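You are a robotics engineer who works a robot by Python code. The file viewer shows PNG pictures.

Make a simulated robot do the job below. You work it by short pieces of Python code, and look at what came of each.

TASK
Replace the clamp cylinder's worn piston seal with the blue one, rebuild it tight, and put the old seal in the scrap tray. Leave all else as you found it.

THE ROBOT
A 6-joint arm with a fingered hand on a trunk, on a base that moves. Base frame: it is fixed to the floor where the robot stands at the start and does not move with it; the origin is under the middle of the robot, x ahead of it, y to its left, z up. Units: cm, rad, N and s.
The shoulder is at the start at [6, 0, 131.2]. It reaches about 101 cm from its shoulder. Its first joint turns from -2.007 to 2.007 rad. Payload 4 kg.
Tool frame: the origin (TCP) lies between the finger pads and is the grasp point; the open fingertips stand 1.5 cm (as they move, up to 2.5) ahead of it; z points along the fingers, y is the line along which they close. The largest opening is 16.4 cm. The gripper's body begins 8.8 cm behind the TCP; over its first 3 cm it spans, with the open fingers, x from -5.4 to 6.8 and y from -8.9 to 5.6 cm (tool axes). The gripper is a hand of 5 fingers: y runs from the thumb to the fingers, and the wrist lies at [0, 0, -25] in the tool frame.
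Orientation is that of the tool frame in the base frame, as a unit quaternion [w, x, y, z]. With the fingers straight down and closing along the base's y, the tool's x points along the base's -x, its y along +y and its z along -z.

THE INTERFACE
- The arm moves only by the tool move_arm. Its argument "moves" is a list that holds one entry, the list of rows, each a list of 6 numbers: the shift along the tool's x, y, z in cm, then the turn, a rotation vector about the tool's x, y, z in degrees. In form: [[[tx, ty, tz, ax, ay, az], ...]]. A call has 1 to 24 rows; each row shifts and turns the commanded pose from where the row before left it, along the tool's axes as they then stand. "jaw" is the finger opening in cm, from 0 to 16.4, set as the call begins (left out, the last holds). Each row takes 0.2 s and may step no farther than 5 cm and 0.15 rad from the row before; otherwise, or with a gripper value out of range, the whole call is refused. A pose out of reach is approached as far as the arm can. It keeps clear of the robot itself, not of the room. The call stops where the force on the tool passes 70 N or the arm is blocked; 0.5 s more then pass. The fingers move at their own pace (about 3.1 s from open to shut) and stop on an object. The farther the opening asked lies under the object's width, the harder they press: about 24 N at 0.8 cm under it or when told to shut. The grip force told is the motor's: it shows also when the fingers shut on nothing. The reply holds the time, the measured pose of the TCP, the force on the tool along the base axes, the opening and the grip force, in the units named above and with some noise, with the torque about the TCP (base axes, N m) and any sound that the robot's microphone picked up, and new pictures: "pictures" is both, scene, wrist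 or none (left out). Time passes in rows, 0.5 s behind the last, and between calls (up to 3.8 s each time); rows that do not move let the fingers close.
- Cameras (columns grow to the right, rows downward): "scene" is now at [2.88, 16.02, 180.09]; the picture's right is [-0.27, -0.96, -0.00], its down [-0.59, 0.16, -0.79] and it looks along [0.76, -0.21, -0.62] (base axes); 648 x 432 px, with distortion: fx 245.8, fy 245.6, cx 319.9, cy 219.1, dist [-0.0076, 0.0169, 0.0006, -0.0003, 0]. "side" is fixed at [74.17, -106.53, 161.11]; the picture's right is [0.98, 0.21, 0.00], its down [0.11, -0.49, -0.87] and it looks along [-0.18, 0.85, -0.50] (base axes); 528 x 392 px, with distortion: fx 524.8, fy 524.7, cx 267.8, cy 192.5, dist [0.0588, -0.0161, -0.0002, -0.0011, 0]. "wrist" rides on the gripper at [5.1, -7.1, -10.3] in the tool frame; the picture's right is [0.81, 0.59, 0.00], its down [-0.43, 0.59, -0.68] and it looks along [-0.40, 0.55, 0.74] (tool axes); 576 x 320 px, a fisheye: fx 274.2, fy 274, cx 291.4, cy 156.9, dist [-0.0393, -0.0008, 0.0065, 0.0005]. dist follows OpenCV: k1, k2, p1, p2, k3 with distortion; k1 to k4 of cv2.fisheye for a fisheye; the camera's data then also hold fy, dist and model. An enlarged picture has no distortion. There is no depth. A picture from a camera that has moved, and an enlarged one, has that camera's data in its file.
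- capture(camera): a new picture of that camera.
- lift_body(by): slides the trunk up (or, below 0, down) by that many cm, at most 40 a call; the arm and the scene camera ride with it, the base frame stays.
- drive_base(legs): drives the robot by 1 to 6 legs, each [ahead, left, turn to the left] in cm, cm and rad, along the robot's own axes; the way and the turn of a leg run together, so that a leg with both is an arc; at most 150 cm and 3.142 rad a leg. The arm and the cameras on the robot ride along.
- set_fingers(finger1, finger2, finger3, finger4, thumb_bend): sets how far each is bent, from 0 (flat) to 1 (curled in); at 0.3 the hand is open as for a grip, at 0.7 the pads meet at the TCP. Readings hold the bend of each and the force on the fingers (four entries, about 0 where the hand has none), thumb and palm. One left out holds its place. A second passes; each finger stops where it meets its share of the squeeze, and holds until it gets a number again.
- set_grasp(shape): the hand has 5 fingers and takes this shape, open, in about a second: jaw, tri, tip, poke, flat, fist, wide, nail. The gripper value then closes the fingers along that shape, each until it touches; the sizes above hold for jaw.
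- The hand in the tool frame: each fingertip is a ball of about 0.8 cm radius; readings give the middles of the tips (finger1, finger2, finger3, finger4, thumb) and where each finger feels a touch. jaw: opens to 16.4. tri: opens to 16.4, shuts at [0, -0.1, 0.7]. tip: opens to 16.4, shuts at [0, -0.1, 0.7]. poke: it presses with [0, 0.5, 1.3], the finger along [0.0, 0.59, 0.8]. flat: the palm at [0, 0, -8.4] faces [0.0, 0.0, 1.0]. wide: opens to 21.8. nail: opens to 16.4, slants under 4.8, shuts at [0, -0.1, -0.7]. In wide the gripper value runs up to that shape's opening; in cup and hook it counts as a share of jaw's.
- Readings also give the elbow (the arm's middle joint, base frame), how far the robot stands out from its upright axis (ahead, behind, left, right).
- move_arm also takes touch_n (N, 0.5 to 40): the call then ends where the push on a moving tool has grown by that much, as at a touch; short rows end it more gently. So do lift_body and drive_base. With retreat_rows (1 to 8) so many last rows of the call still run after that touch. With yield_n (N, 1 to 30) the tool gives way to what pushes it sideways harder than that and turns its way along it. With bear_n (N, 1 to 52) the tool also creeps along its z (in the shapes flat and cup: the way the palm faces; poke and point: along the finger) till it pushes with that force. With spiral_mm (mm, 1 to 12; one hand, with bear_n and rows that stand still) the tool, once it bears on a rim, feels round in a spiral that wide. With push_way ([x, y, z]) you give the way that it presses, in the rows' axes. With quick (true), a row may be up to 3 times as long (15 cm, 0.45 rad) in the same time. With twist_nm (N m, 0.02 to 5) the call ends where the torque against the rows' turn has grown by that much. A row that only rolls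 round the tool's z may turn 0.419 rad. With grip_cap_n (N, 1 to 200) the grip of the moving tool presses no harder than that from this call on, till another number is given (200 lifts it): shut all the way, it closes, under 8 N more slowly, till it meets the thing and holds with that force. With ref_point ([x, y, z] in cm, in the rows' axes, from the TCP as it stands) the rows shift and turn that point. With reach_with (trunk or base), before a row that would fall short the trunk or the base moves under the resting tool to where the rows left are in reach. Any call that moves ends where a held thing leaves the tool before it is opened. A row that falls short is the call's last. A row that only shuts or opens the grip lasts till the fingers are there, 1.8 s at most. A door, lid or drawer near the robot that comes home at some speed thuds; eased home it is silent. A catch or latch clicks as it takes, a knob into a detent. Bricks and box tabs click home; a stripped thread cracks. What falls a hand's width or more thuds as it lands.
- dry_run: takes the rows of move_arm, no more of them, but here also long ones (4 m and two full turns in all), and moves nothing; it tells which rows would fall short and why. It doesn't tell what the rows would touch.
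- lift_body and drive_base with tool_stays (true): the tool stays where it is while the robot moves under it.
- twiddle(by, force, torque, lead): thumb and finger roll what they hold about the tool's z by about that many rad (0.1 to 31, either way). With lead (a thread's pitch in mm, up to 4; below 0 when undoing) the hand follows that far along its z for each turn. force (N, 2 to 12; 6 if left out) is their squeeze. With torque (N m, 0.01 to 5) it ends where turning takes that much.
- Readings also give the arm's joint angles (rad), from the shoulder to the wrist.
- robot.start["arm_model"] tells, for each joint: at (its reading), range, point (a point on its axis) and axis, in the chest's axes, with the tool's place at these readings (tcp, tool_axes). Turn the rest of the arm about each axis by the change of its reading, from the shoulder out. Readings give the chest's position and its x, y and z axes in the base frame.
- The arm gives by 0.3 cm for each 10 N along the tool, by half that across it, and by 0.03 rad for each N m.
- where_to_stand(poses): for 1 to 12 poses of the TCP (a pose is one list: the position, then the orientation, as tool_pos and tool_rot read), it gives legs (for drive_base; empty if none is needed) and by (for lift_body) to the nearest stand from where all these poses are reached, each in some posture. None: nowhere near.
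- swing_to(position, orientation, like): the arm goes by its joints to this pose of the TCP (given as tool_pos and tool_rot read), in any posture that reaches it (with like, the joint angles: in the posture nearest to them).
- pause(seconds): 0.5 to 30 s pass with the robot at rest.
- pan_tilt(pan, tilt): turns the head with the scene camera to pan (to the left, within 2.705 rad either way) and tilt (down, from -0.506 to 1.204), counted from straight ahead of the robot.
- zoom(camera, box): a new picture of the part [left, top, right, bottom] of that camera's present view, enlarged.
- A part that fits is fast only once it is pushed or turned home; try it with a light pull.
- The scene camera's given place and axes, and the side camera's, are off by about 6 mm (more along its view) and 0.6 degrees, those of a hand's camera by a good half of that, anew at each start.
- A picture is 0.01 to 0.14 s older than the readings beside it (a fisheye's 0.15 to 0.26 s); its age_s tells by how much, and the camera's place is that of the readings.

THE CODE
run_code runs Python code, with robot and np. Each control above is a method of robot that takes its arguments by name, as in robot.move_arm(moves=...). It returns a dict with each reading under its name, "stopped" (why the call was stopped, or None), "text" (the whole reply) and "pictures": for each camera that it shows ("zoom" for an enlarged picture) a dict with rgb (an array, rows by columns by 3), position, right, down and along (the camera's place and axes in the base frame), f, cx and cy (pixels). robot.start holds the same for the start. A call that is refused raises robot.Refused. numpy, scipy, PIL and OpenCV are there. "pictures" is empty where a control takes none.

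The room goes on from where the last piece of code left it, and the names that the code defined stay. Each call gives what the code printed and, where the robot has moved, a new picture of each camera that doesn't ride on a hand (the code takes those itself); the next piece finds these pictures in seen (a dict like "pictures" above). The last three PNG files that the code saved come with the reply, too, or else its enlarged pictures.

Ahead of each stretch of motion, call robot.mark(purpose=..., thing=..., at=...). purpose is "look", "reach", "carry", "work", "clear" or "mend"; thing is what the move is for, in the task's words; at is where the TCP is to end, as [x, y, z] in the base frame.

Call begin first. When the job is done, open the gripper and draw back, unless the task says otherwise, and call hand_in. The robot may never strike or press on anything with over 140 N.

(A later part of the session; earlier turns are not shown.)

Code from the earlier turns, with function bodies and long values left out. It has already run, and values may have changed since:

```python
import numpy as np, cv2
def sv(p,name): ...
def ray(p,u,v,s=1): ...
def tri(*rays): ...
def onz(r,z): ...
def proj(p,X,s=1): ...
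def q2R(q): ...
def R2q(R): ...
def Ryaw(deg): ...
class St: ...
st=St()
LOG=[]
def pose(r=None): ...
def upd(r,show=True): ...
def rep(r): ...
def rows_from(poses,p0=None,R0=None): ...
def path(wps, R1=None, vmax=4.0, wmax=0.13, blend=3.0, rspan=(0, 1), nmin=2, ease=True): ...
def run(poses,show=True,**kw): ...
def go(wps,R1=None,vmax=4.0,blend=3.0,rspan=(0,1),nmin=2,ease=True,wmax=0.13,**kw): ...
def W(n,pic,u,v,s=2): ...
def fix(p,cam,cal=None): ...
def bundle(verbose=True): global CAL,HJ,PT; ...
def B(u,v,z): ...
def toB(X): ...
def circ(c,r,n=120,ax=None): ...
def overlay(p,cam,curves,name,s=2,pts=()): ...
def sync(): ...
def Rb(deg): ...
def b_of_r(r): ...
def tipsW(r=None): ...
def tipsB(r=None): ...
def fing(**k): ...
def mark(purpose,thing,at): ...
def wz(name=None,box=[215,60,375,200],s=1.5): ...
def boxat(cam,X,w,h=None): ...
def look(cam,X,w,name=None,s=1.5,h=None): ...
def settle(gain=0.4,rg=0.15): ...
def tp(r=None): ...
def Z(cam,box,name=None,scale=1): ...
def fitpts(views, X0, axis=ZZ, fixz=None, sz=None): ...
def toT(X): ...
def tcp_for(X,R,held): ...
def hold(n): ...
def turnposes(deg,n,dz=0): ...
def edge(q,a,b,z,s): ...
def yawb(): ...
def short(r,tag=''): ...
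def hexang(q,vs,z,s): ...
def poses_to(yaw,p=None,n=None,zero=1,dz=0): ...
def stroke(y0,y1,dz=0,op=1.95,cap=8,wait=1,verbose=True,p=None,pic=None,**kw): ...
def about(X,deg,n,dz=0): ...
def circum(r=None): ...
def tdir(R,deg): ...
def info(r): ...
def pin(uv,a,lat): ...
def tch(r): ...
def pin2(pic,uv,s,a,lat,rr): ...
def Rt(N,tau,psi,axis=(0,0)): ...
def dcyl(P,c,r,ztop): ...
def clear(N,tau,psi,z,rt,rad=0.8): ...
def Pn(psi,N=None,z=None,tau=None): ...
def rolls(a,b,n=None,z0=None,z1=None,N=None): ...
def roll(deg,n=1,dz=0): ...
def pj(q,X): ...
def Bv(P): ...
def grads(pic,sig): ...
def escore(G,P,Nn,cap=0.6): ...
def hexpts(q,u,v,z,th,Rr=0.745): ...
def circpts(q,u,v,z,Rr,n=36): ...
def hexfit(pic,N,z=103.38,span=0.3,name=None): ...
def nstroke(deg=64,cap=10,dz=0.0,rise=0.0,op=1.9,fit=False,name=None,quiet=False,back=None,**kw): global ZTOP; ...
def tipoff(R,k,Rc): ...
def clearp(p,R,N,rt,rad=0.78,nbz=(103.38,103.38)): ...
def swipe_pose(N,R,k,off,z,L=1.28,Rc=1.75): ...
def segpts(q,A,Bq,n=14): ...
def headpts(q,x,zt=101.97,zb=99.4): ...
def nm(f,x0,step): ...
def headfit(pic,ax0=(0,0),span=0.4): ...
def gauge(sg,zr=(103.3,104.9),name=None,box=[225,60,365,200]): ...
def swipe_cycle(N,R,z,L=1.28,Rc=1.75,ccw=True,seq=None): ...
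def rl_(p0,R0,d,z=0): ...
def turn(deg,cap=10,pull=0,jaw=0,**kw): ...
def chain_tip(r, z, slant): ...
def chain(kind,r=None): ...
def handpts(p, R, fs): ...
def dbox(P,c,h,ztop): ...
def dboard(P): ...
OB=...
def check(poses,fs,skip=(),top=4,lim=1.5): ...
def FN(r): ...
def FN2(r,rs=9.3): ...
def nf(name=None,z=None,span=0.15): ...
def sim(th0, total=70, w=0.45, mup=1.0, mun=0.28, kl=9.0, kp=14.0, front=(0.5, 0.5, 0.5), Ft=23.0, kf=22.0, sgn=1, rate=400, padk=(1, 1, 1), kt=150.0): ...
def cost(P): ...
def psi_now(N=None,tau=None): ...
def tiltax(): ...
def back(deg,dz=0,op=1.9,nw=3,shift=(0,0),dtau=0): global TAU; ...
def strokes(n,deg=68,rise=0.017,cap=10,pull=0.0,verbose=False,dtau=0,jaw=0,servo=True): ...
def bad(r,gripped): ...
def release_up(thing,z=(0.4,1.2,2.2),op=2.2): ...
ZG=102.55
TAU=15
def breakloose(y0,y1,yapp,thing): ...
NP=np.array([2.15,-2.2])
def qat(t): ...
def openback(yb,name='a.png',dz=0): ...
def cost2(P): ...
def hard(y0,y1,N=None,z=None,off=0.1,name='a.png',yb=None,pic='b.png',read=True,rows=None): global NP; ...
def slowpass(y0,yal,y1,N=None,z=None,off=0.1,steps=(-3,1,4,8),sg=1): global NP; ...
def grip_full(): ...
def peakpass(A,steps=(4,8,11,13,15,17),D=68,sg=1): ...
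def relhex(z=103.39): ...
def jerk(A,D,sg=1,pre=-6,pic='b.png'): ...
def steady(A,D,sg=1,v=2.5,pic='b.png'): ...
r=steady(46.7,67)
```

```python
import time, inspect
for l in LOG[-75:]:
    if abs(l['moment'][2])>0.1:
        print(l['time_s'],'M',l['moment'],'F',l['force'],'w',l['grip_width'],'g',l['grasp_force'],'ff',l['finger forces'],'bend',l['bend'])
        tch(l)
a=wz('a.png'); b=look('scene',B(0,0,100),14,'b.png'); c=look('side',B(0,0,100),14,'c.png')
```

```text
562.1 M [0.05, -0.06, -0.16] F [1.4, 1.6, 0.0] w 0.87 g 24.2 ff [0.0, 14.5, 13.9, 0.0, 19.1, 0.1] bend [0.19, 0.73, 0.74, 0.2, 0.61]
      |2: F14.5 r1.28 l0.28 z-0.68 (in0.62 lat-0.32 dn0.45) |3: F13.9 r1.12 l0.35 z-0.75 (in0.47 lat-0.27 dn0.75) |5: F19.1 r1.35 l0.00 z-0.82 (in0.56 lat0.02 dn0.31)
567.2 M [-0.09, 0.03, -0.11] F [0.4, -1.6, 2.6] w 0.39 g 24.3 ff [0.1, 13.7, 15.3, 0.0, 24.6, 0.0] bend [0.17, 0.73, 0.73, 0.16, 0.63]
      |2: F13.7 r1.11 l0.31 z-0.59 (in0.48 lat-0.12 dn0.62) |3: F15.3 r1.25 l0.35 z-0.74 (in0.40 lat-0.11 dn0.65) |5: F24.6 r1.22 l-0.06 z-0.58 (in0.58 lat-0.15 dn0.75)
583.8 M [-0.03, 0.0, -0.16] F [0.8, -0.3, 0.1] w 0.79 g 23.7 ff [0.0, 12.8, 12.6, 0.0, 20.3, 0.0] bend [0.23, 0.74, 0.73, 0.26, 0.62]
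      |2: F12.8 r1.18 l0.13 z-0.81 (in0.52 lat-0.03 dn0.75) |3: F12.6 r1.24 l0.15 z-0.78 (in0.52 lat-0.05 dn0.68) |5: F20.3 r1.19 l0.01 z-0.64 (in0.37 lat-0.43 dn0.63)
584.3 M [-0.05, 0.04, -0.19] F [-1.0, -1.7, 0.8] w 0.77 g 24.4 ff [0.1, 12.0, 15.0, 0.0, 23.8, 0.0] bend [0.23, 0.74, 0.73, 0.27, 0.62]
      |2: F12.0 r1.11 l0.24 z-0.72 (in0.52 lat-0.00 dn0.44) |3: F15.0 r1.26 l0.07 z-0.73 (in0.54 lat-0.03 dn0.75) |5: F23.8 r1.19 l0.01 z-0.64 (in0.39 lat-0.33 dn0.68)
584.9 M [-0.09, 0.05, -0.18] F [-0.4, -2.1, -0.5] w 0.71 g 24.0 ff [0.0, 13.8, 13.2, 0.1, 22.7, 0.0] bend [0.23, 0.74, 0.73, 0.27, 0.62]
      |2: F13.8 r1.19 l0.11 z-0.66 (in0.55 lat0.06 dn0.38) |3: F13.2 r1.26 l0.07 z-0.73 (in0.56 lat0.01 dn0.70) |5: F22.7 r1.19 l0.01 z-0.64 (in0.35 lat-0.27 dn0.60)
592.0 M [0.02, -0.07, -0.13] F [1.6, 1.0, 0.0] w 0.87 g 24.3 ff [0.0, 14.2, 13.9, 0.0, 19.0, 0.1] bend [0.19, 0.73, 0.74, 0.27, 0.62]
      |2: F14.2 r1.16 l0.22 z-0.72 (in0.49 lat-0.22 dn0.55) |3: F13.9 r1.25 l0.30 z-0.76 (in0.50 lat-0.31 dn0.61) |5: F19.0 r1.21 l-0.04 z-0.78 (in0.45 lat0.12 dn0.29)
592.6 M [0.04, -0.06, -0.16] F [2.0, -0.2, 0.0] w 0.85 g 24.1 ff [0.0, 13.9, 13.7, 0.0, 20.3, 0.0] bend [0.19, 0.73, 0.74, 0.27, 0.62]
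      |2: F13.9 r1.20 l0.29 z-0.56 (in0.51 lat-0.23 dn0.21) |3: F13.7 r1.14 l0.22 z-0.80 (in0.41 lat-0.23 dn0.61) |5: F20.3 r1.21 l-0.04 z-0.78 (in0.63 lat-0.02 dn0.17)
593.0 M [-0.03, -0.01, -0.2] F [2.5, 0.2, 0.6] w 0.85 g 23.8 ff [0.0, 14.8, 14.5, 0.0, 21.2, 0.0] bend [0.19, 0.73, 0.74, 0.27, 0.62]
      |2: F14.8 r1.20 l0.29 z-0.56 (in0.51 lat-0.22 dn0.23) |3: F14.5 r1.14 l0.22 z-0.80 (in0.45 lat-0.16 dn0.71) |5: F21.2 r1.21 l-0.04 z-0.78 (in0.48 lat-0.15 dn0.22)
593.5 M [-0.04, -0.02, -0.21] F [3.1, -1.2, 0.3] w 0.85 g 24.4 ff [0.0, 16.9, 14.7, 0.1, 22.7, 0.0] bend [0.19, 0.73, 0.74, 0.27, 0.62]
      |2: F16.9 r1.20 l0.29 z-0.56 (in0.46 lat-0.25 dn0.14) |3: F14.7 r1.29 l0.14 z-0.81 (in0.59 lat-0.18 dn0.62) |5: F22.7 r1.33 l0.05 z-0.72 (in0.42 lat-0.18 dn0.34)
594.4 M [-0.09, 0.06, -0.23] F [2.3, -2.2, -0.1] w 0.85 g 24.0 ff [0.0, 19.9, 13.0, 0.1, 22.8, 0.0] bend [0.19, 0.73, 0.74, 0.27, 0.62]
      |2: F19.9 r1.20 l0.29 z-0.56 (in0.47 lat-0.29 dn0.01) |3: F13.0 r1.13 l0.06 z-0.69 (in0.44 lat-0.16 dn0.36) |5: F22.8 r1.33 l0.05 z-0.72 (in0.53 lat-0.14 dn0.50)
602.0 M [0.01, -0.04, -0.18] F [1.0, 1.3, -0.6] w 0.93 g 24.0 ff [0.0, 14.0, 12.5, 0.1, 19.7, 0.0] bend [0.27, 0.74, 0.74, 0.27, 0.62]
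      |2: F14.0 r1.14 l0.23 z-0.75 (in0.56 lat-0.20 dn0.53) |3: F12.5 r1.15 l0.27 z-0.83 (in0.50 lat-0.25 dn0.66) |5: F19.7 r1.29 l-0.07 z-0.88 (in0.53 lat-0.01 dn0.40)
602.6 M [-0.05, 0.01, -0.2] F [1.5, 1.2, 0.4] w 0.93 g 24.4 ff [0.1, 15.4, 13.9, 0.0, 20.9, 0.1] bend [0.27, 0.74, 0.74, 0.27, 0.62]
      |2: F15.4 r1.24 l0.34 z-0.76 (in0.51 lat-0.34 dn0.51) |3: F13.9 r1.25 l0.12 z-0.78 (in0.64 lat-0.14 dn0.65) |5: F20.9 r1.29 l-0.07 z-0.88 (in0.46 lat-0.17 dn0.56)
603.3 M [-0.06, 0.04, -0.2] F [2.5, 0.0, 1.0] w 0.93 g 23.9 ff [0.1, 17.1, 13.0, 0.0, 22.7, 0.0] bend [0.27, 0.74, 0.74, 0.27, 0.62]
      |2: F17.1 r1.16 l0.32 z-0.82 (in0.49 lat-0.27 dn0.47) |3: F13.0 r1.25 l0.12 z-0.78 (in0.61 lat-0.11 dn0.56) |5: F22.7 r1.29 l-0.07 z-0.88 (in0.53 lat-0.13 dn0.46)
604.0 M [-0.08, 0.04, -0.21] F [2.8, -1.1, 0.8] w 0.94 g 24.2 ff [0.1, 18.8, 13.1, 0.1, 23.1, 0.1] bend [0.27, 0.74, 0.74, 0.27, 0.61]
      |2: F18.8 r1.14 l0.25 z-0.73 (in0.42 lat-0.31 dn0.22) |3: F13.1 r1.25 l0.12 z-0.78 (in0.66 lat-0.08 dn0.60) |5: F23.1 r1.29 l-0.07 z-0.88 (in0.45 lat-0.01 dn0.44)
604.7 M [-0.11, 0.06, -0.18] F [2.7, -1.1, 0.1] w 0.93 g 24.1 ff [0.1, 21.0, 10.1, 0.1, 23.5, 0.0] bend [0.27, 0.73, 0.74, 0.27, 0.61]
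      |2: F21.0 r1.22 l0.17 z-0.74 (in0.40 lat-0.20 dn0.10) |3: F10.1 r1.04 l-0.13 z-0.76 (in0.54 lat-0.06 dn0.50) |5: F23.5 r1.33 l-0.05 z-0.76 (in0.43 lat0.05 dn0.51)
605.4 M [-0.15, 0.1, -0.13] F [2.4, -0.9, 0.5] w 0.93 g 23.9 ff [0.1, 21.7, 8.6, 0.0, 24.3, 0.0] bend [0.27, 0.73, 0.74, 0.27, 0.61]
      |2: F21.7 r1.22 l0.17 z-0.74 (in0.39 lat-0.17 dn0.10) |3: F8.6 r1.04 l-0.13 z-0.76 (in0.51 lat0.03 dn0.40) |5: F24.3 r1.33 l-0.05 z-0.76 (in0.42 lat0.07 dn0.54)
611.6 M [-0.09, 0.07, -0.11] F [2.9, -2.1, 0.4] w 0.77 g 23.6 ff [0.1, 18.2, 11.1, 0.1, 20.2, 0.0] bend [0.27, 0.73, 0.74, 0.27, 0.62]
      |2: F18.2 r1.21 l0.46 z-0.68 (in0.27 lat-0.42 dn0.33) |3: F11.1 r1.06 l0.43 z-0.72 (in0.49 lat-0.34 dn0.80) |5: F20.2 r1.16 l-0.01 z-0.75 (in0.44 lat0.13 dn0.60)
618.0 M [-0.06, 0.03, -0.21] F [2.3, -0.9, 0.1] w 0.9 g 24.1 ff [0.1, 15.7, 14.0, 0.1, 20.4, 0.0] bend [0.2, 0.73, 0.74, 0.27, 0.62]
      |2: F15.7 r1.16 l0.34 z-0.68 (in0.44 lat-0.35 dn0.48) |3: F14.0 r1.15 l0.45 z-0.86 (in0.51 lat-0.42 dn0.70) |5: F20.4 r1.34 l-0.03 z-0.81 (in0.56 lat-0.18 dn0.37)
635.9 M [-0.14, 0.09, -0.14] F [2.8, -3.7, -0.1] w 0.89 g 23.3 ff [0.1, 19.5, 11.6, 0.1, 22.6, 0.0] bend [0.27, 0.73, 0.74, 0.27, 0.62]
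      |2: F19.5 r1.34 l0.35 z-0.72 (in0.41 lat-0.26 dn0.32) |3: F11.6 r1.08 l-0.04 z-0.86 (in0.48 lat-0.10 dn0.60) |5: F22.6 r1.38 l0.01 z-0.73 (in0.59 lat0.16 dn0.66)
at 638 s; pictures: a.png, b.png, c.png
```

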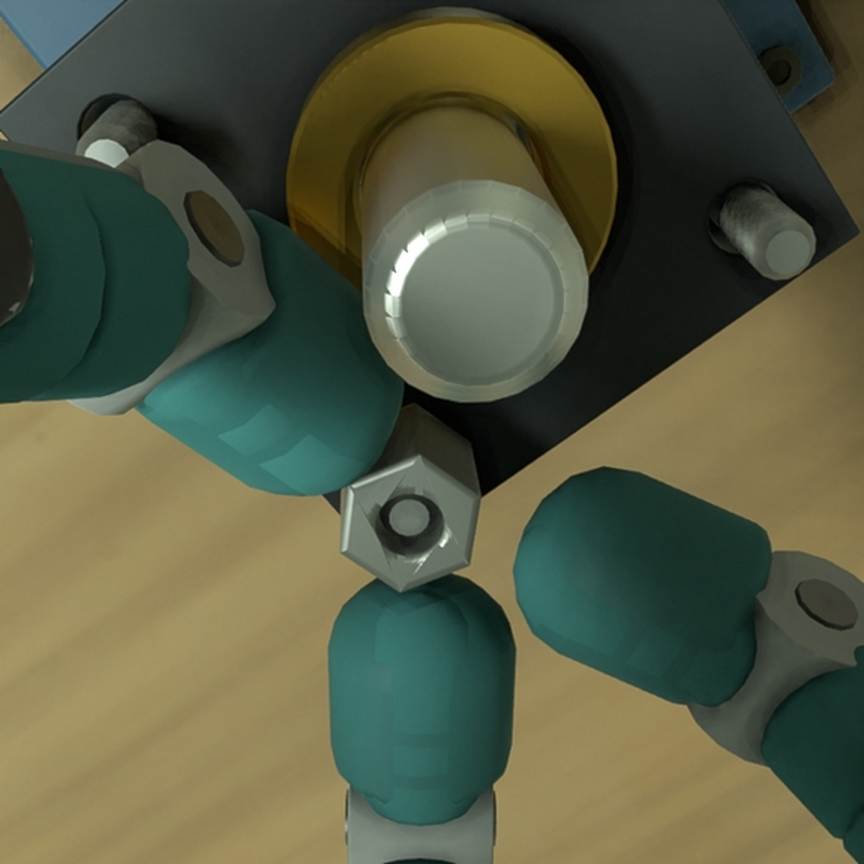

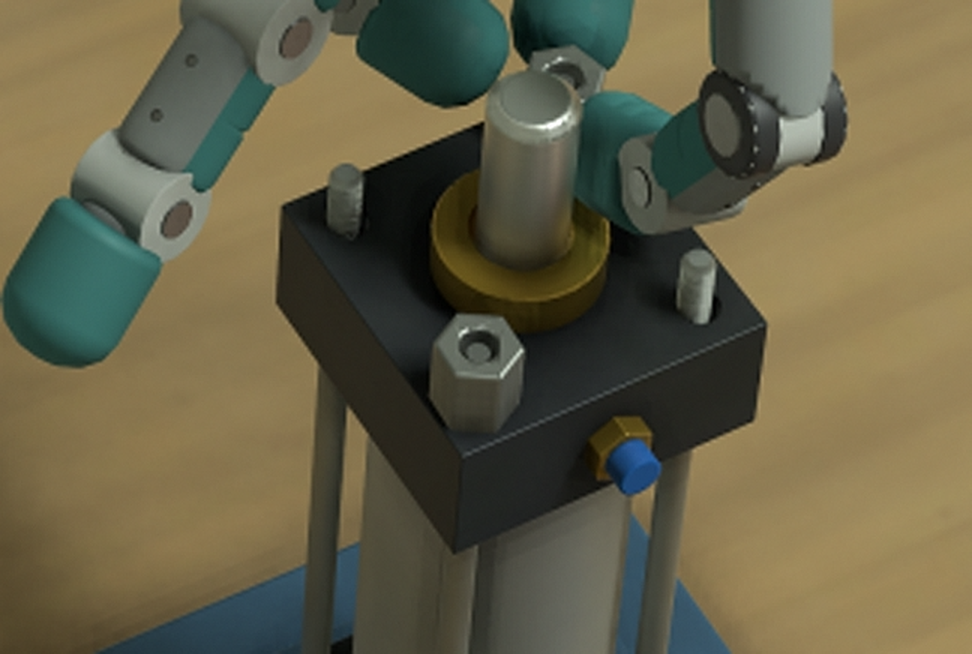

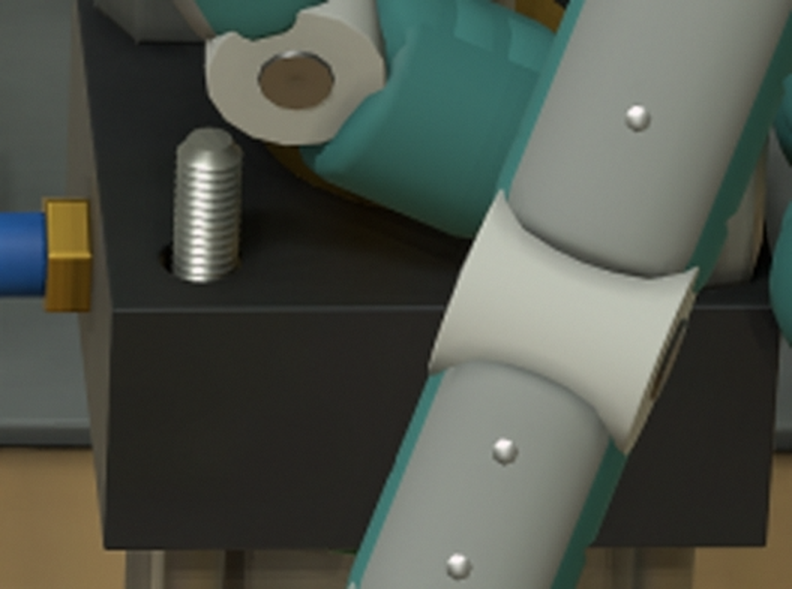

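```python
for l in LOG[-14:]:
    short(l); tch(l); print('      ',l.get('mean force'), l['bend'], [x for x in l['text'].split('\n') if x.startswith(('stopped','heard','note'))])
print(toB(st.cp), psi_now(), NP, TAU, ZG)
```

```text
t=607.5 B=[  2.24  -1.94 102.5 ] F=[0.2, -0.4, 0.1] Mz=0.0 w=2.05 g=0.1 ff=[0.1, 0.1, 0.0] 
       None [0.0, 0.71, 0.71, 0.0, 0.59] []
 t=609.0 B=[  2.21  -1.96 102.52] F=[-0.2, 0.6, -0.3] Mz=0.0 w=0.99 g=19.4 ff=[7.3, 13.6, 17.2] 
      |2: F7.3 r1.15 l0.03 z-0.86 (in0.47 lat0.19 dn0.33) |3: F13.6 r1.34 l0.05 z-0.73 (in0.45 lat0.07 dn0.71) |5: F17.2 r1.31 l0.03 z-0.71 (in0.46 lat-0.20 dn-0.17)
       [-0.13, -0.1, 0.53] [0.16, 0.74, 0.73, 0.15, 0.62] []
 t=610.1 B=[  2.19  -1.92 102.52] F=[-0.1, 1.1, -0.4] Mz=-0.03 w=0.99 g=24.0 ff=[9.5, 16.5, 21.7] 
      |2: F9.5 r1.18 l0.11 z-0.78 (in0.60 lat0.06 dn0.21) |3: F16.5 r1.44 l0.14 z-0.71 (in0.61 lat0.16 dn0.72) |5: F21.7 r1.31 l0.03 z-0.71 (in0.41 lat-0.14 dn-0.02)
       None [0.26, 0.74, 0.73, 0.24, 0.62] []
 t=611.6 B=[  2.5   -2.05 102.65] F=[2.9, -2.1, 0.4] Mz=-0.11 w=0.77 g=23.6 ff=[18.2, 11.1, 20.2] 
      |2: F18.2 r1.21 l0.46 z-0.68 (in0.27 lat-0.42 dn0.33) |3: F11.1 r1.06 l0.43 z-0.72 (in0.49 lat-0.34 dn0.80) |5: F20.2 r1.16 l-0.01 z-0.75 (in0.44 lat0.13 dn0.60)
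       None [0.27, 0.73, 0.74, 0.27, 0.62] []
 t=613.7 B=[  2.41  -1.85 102.72] F=[0.1, -0.4, -0.1] Mz=0.01 w=2.06 g=0.0 ff=[0.0, 0.1, 0.0] 
       None [0.0, 0.71, 0.71, 0.0, 0.59] []
 t=615.0 B=[  2.38  -1.88 102.69] F=[-0.9, 0.7, 0.0] Mz=-0.03 w=1.06 g=24.6 ff=[10.2, 14.8, 21.0] 
      |2: F10.2 r1.16 l0.07 z-0.79 (in0.68 lat0.25 dn0.38) |3: F14.8 r1.40 l-0.05 z-0.88 (in0.59 lat0.21 dn0.89) |5: F21.0 r1.34 l-0.03 z-0.81 (in0.42 lat-0.12 dn0.04)
       [-0.15, 0.17, 0.16] [0.13, 0.74, 0.73, 0.13, 0.61] []
 t=616.1 B=[  2.35  -1.88 102.71] F=[-0.7, 1.4, 0.7] Mz=-0.01 w=1.05 g=23.8 ff=[11.0, 14.4, 21.6] 
      |2: F11.0 r1.16 l0.06 z-0.81 (in0.66 lat0.31 dn0.30) |3: F14.4 r1.34 l0.09 z-0.64 (in0.55 lat0.16 dn0.61) |5: F21.6 r1.34 l-0.03 z-0.81 (in0.43 lat-0.08 dn-0.08)
       None [0.2, 0.74, 0.73, 0.25, 0.61] []
 t=618.0 B=[  2.22  -2.05 102.69] F=[2.3, -0.9, 0.1] Mz=-0.21 w=0.9 g=24.1 ff=[15.7, 14.0, 20.4] 
      |2: F15.7 r1.16 l0.34 z-0.68 (in0.44 lat-0.35 dn0.48) |3: F14.0 r1.15 l0.45 z-0.86 (in0.51 lat-0.42 dn0.70) |5: F20.4 r1.34 l-0.03 z-0.81 (in0.56 lat-0.18 dn0.37)
       None [0.2, 0.73, 0.74, 0.27, 0.62] []
 t=628.0 B=[  2.44  -2.22 102.85] F=[0.8, -3.7, 7.1] Mz=-0.01 w=0.37 g=23.7 ff=[0.0, 12.8, 25.2] 
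      |3: F12.8 r1.36 l-0.11 z-0.62 (in0.67 lat-0.22 dn0.71) |5: F25.2 r0.87 l0.00 z-0.76 (in0.37 lat0.15 dn0.26)
       [2.57, -2.4, 2.63] [0.2, 0.78, 0.73, 0.27, 0.94] []
 t=630.4 B=[  2.43  -2.38 103.1 ] F=[-0.3, 0.2, -0.3] Mz=-0.01 w=2.07 g=0.0 ff=[0.0, 0.1, 0.0] 
       [-0.51, -1.72, 1.45] [0.0, 0.71, 0.71, 0.0, 0.59] []
 t=631.5 B=[  2.17  -1.88 102.49] F=[0.3, 1.3, 0.2] Mz=0.01 w=2.04 g=0.1 ff=[0.0, 0.0, 0.0] 
       None [0.0, 0.71, 0.71, 0.0, 0.59] []
 t=632.8 B=[  2.17  -1.91 102.44] F=[0.0, 0.3, 0.3] Mz=-0.02 w=1.02 g=24.2 ff=[10.8, 15.4, 20.1] 
      |2: F10.8 r1.13 l0.03 z-0.79 (in0.54 lat0.18 dn0.41) |3: F15.4 r1.36 l0.03 z-0.68 (in0.47 lat0.06 dn0.68) |5: F20.1 r1.38 l0.01 z-0.73 (in0.41 lat-0.10 dn-0.19)
       [0.16, 0.0, 0.27] [0.14, 0.74, 0.73, 0.14, 0.61] []
 t=635.9 B=[  2.35  -1.99 102.56] F=[2.8, -3.7, -0.1] Mz=-0.14 w=0.89 g=23.3 ff=[19.5, 11.6, 22.6] 
      |2: F19.5 r1.34 l0.35 z-0.72 (in0.41 lat-0.26 dn0.32) |3: F11.6 r1.08 l-0.04 z-0.86 (in0.48 lat-0.10 dn0.60) |5: F22.6 r1.38 l0.01 z-0.73 (in0.59 lat0.16 dn0.66)
       None [0.27, 0.73, 0.74, 0.27, 0.62] []
 t=638.0 B=[  2.38  -1.87 102.48] F=[-0.7, -0.3, -0.2] Mz=0.01 w=2.01 g=0.0 ff=[0.1, 0.0, 0.0] 
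       None [0.0, 0.71, 0.71, 0.02, 0.59] []
[  2.142  -2.089 102.62 ] -92.0 [ 2.2 -2.1] 15 102.55
at 638 s; pictures: none, as the robot has not moved
```

```python
print(OB.keys())
for tau in (15,12,9,6):
    for z in (102.5,102.3):
        print('tau',tau,'z',z)
        for ps in (-95,-85,-75,-60,-45,-35,-25):
            print('  ',ps,end=' ')
            check([Pn(ps,N=(2.16,-2.1),z=z,tau=tau)]*2,[FN(1.2),FN(1.75)],skip=('nut+1-1',),top=3,lim=0.4)
```

```text
dict_keys(['bench', 'mat', 'plate', 'nest', 'holder', 'holderfoot', 'board', 'blue', 'wiper', 'head', 'rod', 'bush', 'ribF0', 'ribN0', 'ribF1', 'ribN1', 'ribF2', 'ribN2', 'ribF3', 'ribN3', 'stud+1+1', 'stud-1+1', 'nut-1+1', 'stud-1-1', 'stud+1-1', 'nut+1-1', 'park1', 'park2'])
tau 15 z 102.5
   -95   clear: [('stud+1-1', -0.05, 'f5', 0), ('bush', 0.11, 'f5', 1), ('head', 0.15, 'f3', 0)]
   -85   clear: [('stud+1-1', -0.03, 'f5', 0), ('head', 0.19, 'f3', 0), ('stud-1-1', 0.25, 'f5', 1)]
   -75   clear: [('stud+1-1', -0.02, 'f5', 0), ('head', 0.25, 'f3', 0)]
   -60   clear: [('stud+1-1', 0.01, 'f5', 0), ('head', 0.32, 'f3', 0)]
   -45   clear: [('stud+1-1', 0.04, 'f2', 0), ('stud+1+1', 0.33, 'f2', 1), ('head', 0.37, 'f3', 0)]
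   -35   clear: [('stud+1-1', 0.02, 'f2', 0), ('stud+1+1', 0.21, 'f2', 1), ('bush', 0.22, 'f2', 1)]
   -25   clear: [('stud+1-1', 0.0, 'f2', 0), ('bush', 0.04, 'f2', 1), ('rod', 0.27, 'f2', 1)]
tau 15 z 102.3
   -95   clear: [('stud+1-1', -0.08, 'f5', 0), ('head', -0.04, 'f3', 0), ('bush', -0.02, 'f5', 1)]
   -85   clear: [('stud+1-1', -0.06, 'f5', 0), ('head', 0.01, 'f3', 0), ('stud-1-1', 0.11, 'f5', 1)]
   -75   clear: [('stud+1-1', -0.04, 'f5', 0), ('head', 0.07, 'f3', 0)]
   -60   clear: [('stud+1-1', 0.01, 'f5', 0), ('head', 0.14, 'f3', 0)]
   -45   clear: [('stud+1-1', 0.02, 'f2', 0), ('head', 0.19, 'f3', 0), ('stud+1+1', 0.21, 'f2', 1)]
   -35   clear: [('stud+1-1', -0.01, 'f2', 0), ('stud+1+1', 0.04, 'f2', 1), ('bush', 0.12, 'f2', 1)]
   -25   clear: [('bush', -0.11, 'f2', 1), ('stud+1-1', -0.04, 'f2', 0), ('head', 0.2, 'f5', 0)]
tau 12 z 102.5
   -95   clear: [('stud+1-1', -0.02, 'f5', 0), ('bush', 0.03, 'f5', 1), ('stud-1-1', 0.15, 'f5', 1)]
   -85   clear: [('stud+1-1', -0.01, 'f5', 0), ('stud-1-1', 0.12, 'f5', 1), ('head', 0.25, 'f3', 0)]
   -75   clear: [('stud+1-1', -0.0, 'f5', 0), ('head', 0.3, 'f3', 0)]
   -60   clear: [('stud+1-1', 0.02, 'f5', 0), ('head', 0.36, 'f3', 0)]
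   -45   clear: [('stud+1-1', 0.04, 'f5', 0), ('stud+1+1', 0.21, 'f2', 1), ('bush', 0.39, 'f2', 1)]
   -35   clear: [('stud+1-1', 0.04, 'f2', 0), ('stud+1+1', 0.07, 'f2', 1), ('bush', 0.15, 'f2', 1)]
   -25   clear: [('bush', -0.04, 'f2', 1), ('stud+1-1', 0.03, 'f2', 0), ('rod', 0.23, 'f2', 1)]
tau 12 z 102.3
   -95   clear: [('bush', -0.1, 'f5', 1), ('stud+1-1', -0.05, 'f5', 0), ('stud-1-1', -0.01, 'f5', 1)]
   -85   clear: [('stud+1-1', -0.03, 'f5', 0), ('stud-1-1', -0.02, 'f5', 1), ('head', 0.07, 'f3', 0)]
   -75   clear: [('stud+1-1', -0.02, 'f5', 0), ('head', 0.12, 'f3', 0), ('stud-1-1', 0.35, 'f5', 1)]
   -60   clear: [('stud+1-1', 0.01, 'f5', 0), ('head', 0.18, 'f3', 0)]
   -45   clear: [('stud+1-1', 0.04, 'f5', 0), ('stud+1+1', 0.09, 'f2', 1), ('head', 0.22, 'f3', 0)]
   -35   clear: [('stud+1+1', -0.1, 'f2', 1), ('stud+1-1', 0.02, 'f2', 0), ('bush', 0.05, 'f2', 1)]
   -25   clear: [('bush', -0.2, 'f2', 1), ('stud+1-1', -0.0, 'f2', 0), ('stud+1+1', 0.11, 'f2', 1)]
tau 9 z 102.5
   -95   clear: [('bush', -0.05, 'f5', 1), ('stud+1-1', 0.0, 'f5', 0), ('stud-1-1', 0.01, 'f5', 1)]
   -85   clear: [('stud-1-1', -0.01, 'f5', 1), ('stud+1-1', 0.01, 'f5', 0), ('bush', 0.19, 'f5', 1)]
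   -75   clear: [('stud+1-1', 0.01, 'f5', 0), ('stud-1-1', 0.34, 'f5', 1), ('head', 0.35, 'f3', 0)]
   -60   clear: [('stud+1-1', 0.02, 'f5', 0)]
   -45   clear: [('stud+1-1', 0.04, 'f5', 0), ('stud+1+1', 0.09, 'f2', 1), ('bush', 0.34, 'f2', 1)]
   -35   clear: [('stud+1+1', -0.07, 'f2', 1), ('stud+1-1', 0.05, 'f5', 0), ('bush', 0.08, 'f2', 1)]
   -25   clear: [('bush', -0.13, 'f2', 1), ('stud+1-1', 0.05, 'f2', 0), ('stud+1+1', 0.14, 'f2', 1)]
tau 9 z 102.3
   -95   clear: [('bush', -0.18, 'f5', 1), ('stud-1-1', -0.14, 'f5', 1), ('stud+1-1', -0.01, 'f5', 0)]
   -85   clear: [('stud-1-1', -0.14, 'f5', 1), ('stud+1-1', -0.01, 'f5', 0), ('head', 0.12, 'f3', 0)]
   -75   clear: [('stud+1-1', 0.0, 'f5', 0), ('head', 0.17, 'f3', 0), ('stud-1-1', 0.26, 'f5', 1)]
   -60   clear: [('stud+1-1', 0.02, 'f5', 0), ('head', 0.22, 'f3', 0)]
   -45   clear: [('stud+1+1', -0.02, 'f2', 1), ('stud+1-1', 0.04, 'f5', 0), ('head', 0.25, 'f3', 0)]
   -35   clear: [('stud+1+1', -0.24, 'f2', 1), ('bush', -0.01, 'f2', 1), ('stud+1-1', 0.05, 'f2', 0)]
   -25   clear: [('bush', -0.28, 'f2', 1), ('stud+1+1', 0.0, 'f2', 1), ('stud+1-1', 0.03, 'f2', 0)]
tau 6 z 102.5
   -95   clear: [('bush', -0.13, 'f5', 1), ('stud-1-1', -0.11, 'f5', 1), ('stud+1-1', 0.03, 'f5', 0)]
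   -85   clear: [('stud-1-1', -0.14, 'f5', 1), ('stud+1-1', 0.03, 'f5', 0), ('bush', 0.13, 'f5', 1)]
   -75   clear: [('stud+1-1', 0.03, 'f5', 0), ('stud-1-1', 0.24, 'f5', 1)]
   -60   clear: [('stud+1-1', 0.03, 'f5', 0)]
   -45   clear: [('stud+1+1', -0.03, 'f2', 1), ('stud+1-1', 0.04, 'f5', 0), ('bush', 0.28, 'f2', 1)]
   -35   clear: [('stud+1+1', -0.21, 'f2', 1), ('bush', 0.02, 'f2', 1), ('stud+1-1', 0.05, 'f5', 0)]
   -25   clear: [('bush', -0.22, 'f2', 1), ('stud+1+1', 0.02, 'f2', 1), ('stud+1-1', 0.05, 'f5', 0)]
tau 6 z 102.3
   -95   clear: [('bush', -0.25, 'f5', 1), ('stud-1-1', -0.25, 'f5', 1), ('stud+1-1', 0.02, 'f5', 0)]
   -85   clear: [('stud-1-1', -0.26, 'f5', 1), ('stud+1-1', 0.02, 'f5', 0), ('bush', 0.06, 'f5', 1)]
   -75   clear: [('stud+1-1', 0.02, 'f5', 0), ('stud-1-1', 0.18, 'f5', 1), ('head', 0.21, 'f3', 0)]
   -60   clear: [('stud+1-1', 0.03, 'f5', 0), ('head', 0.26, 'f3', 0)]
   -45   clear: [('stud+1+1', -0.13, 'f2', 1), ('stud+1-1', 0.04, 'f5', 0), ('bush', 0.23, 'f2', 1)]
   -35   clear: [('stud+1+1', -0.37, 'f2', 1), ('bush', -0.08, 'f2', 1), ('stud+1-1', 0.05, 'f5', 0)]
   -25   clear: [('bush', -0.37, 'f2', 1), ('stud+1+1', -0.09, 'f2', 1), ('stud+1-1', 0.05, 'f5', 0)]
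at 638 s; pictures: none, as the robot has not moved
```

```python
NP=np.array([2.13,-2.07]); TAU=15
mark('work','hex nut',B(*NP,102.42))
def creep(A,rate=0.2,nrow=6,maxA=18,sg=1,start=-2,verbose=True,Mmin=0.11):
    p0,R0=st.cp.copy(),st.cR.copy()
    r=run(hold(1),jaw=0,grip_cap_n=200,show=False)
    rows=[1,3,6]+list(np.linspace(6,A+start,4)[1:]); x=A+start
    r=run([rl_(p0,R0,sg*y) for y in rows],show=False); short(r,'wound'); tch(r)
    low=0
    while x<A+maxA:
        r=run([rl_(p0,R0,sg*(x+rate*(k+1))) for k in range(nrow)],show=False); x+=rate*nrow
        if verbose: short(r,f'{x-A:.1f}'); tch(r)
        ff=r['finger forces']; f=np.array(r['force'])
        low=low+1 if -sg*r['moment'][2]<Mmin else 0
        if r['stopped'] or np.hypot(f[0],f[1])>4.6 or abs(f[2])>4 or min(ff[1],ff[2])<9.5 or low>=2: break
    return r
r=run([Pn(-88,z=102.45)],show=False); short(r); tch(r)
r=creep(43,rate=0.2,nrow=6)
wz('b.png',s=1)
print(psi_now())
h=openback(-88)
```

```text
t=638.7 B=[  2.43  -1.95 102.45] F=[-0.1, -0.1, 0.1] Mz=-0.01 w=2.02 g=0.1 ff=[0.0, 0.0, 0.0] 
wound t=641.6 B=[  2.28  -1.95 102.75] F=[-2.3, 0.3, 3.1] Mz=-0.17 w=0.46 g=24.0 ff=[6.0, 22.2, 28.0] 
      |2: F6.0 r0.68 l0.02 z-0.96 (in0.51 lat0.43 dn0.69) |3: F22.2 r1.52 l0.56 z-0.63 (in0.42 lat0.15 dn0.74) |5: F28.0 r0.98 l0.03 z-0.55 (in0.36 lat-0.44 dn0.64)
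-0.8 t=642.6 B=[  2.17  -2.01 102.99] F=[-2.9, 1.7, 7.4] Mz=-0.03 w=0.02 g=23.0 ff=[0.0, 0.0, 0.0] stopped in row 1: the held thing left the tool; the commanded pose is now the measured one
-45.79999999999997
 t=645.4 B=[  2.25  -2.03 102.69] F=[0.1, 0.5, 0.8] Mz=0.02 w=2.02 g=0.1 ff=[0.0, 0.1, 0.1] 
    nut [ 2.175 -2.063 18.915  0.165  0.575]
at 645 s; pictures: scene, side, b.png, a.png
```

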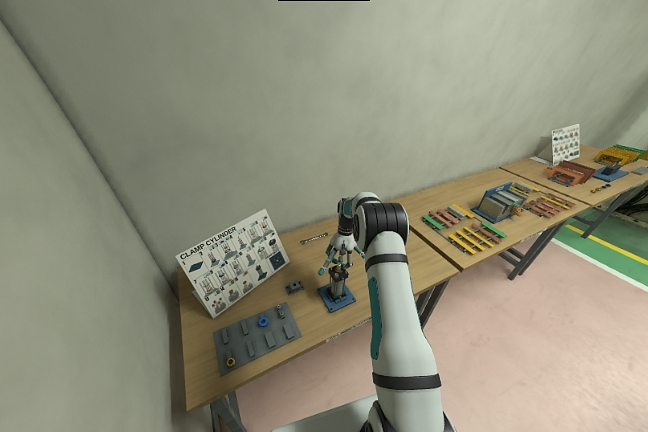

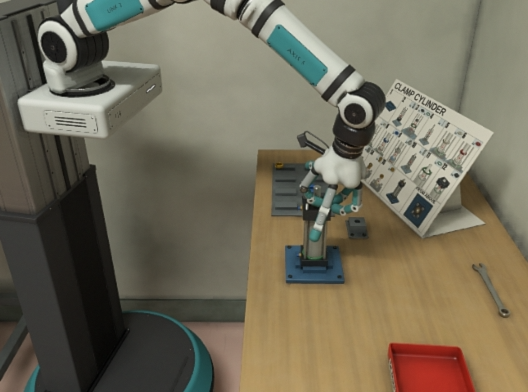

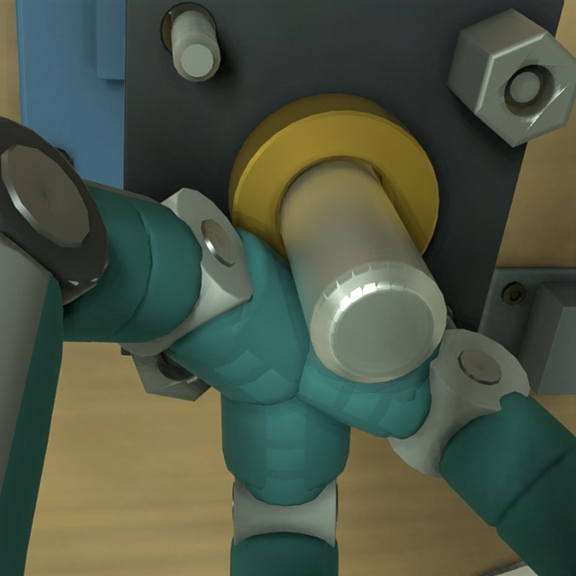

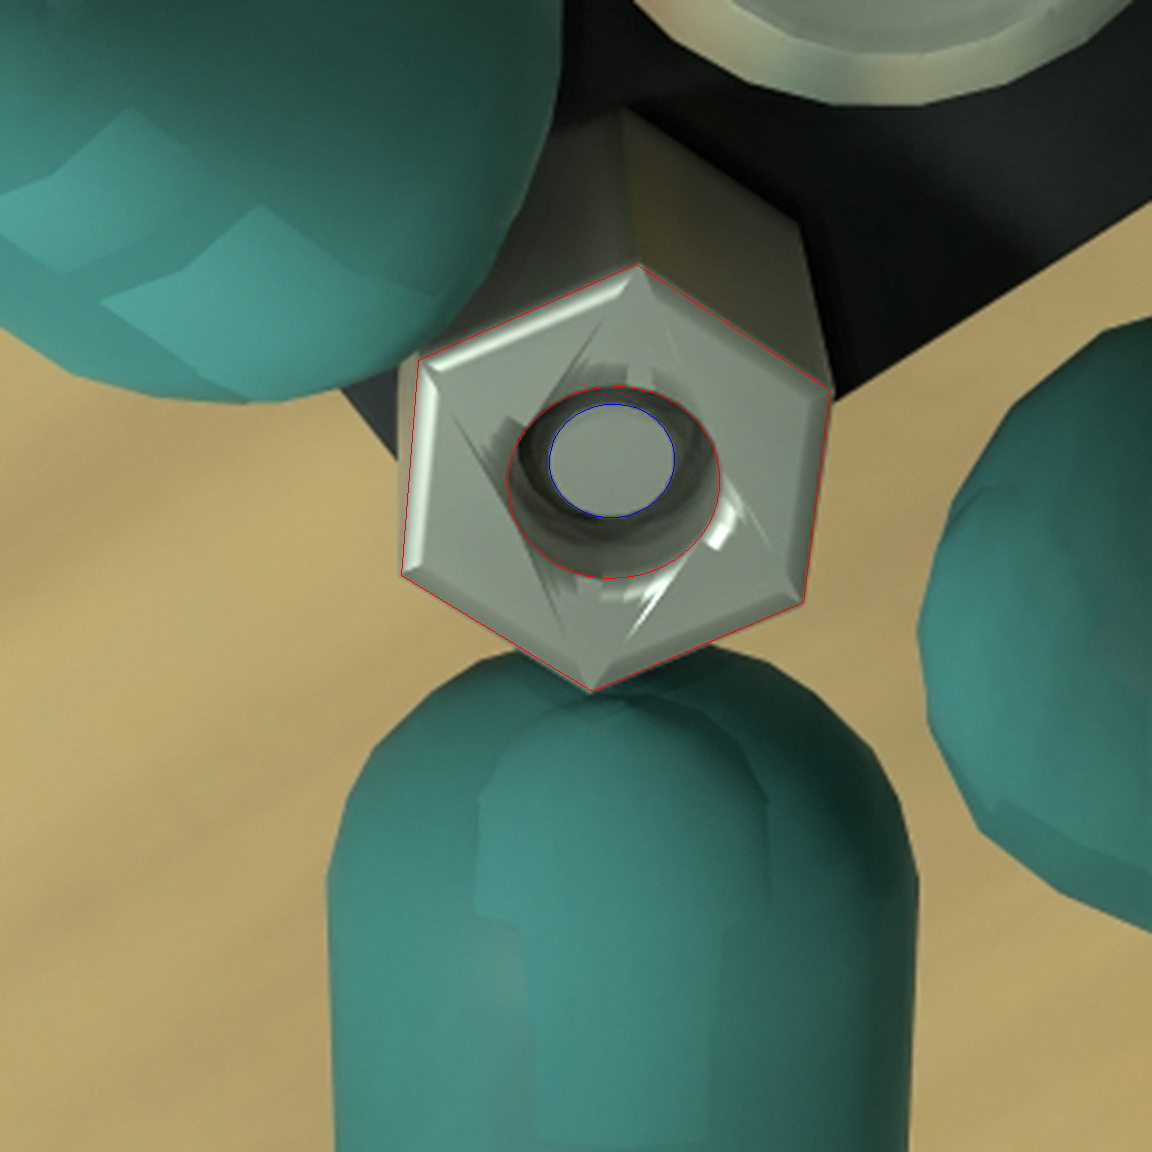

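```python
for k in range(3): relhex()
print(toB(st.cp),psi_now(), toB(pose()[0]))
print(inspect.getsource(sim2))
a=wz('a.png',s=1.3)
```

```text
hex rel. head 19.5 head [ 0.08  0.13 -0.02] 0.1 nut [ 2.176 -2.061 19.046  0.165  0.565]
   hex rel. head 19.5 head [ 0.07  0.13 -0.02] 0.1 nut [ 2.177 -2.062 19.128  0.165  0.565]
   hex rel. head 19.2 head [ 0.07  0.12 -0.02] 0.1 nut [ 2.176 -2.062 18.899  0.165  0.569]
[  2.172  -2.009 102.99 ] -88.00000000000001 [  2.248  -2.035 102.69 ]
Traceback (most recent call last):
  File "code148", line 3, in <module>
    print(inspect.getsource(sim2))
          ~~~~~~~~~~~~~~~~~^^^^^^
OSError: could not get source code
at 645 s; pictures: 792_zoom.png, 793_zoom.png, 794_zoom.png
```

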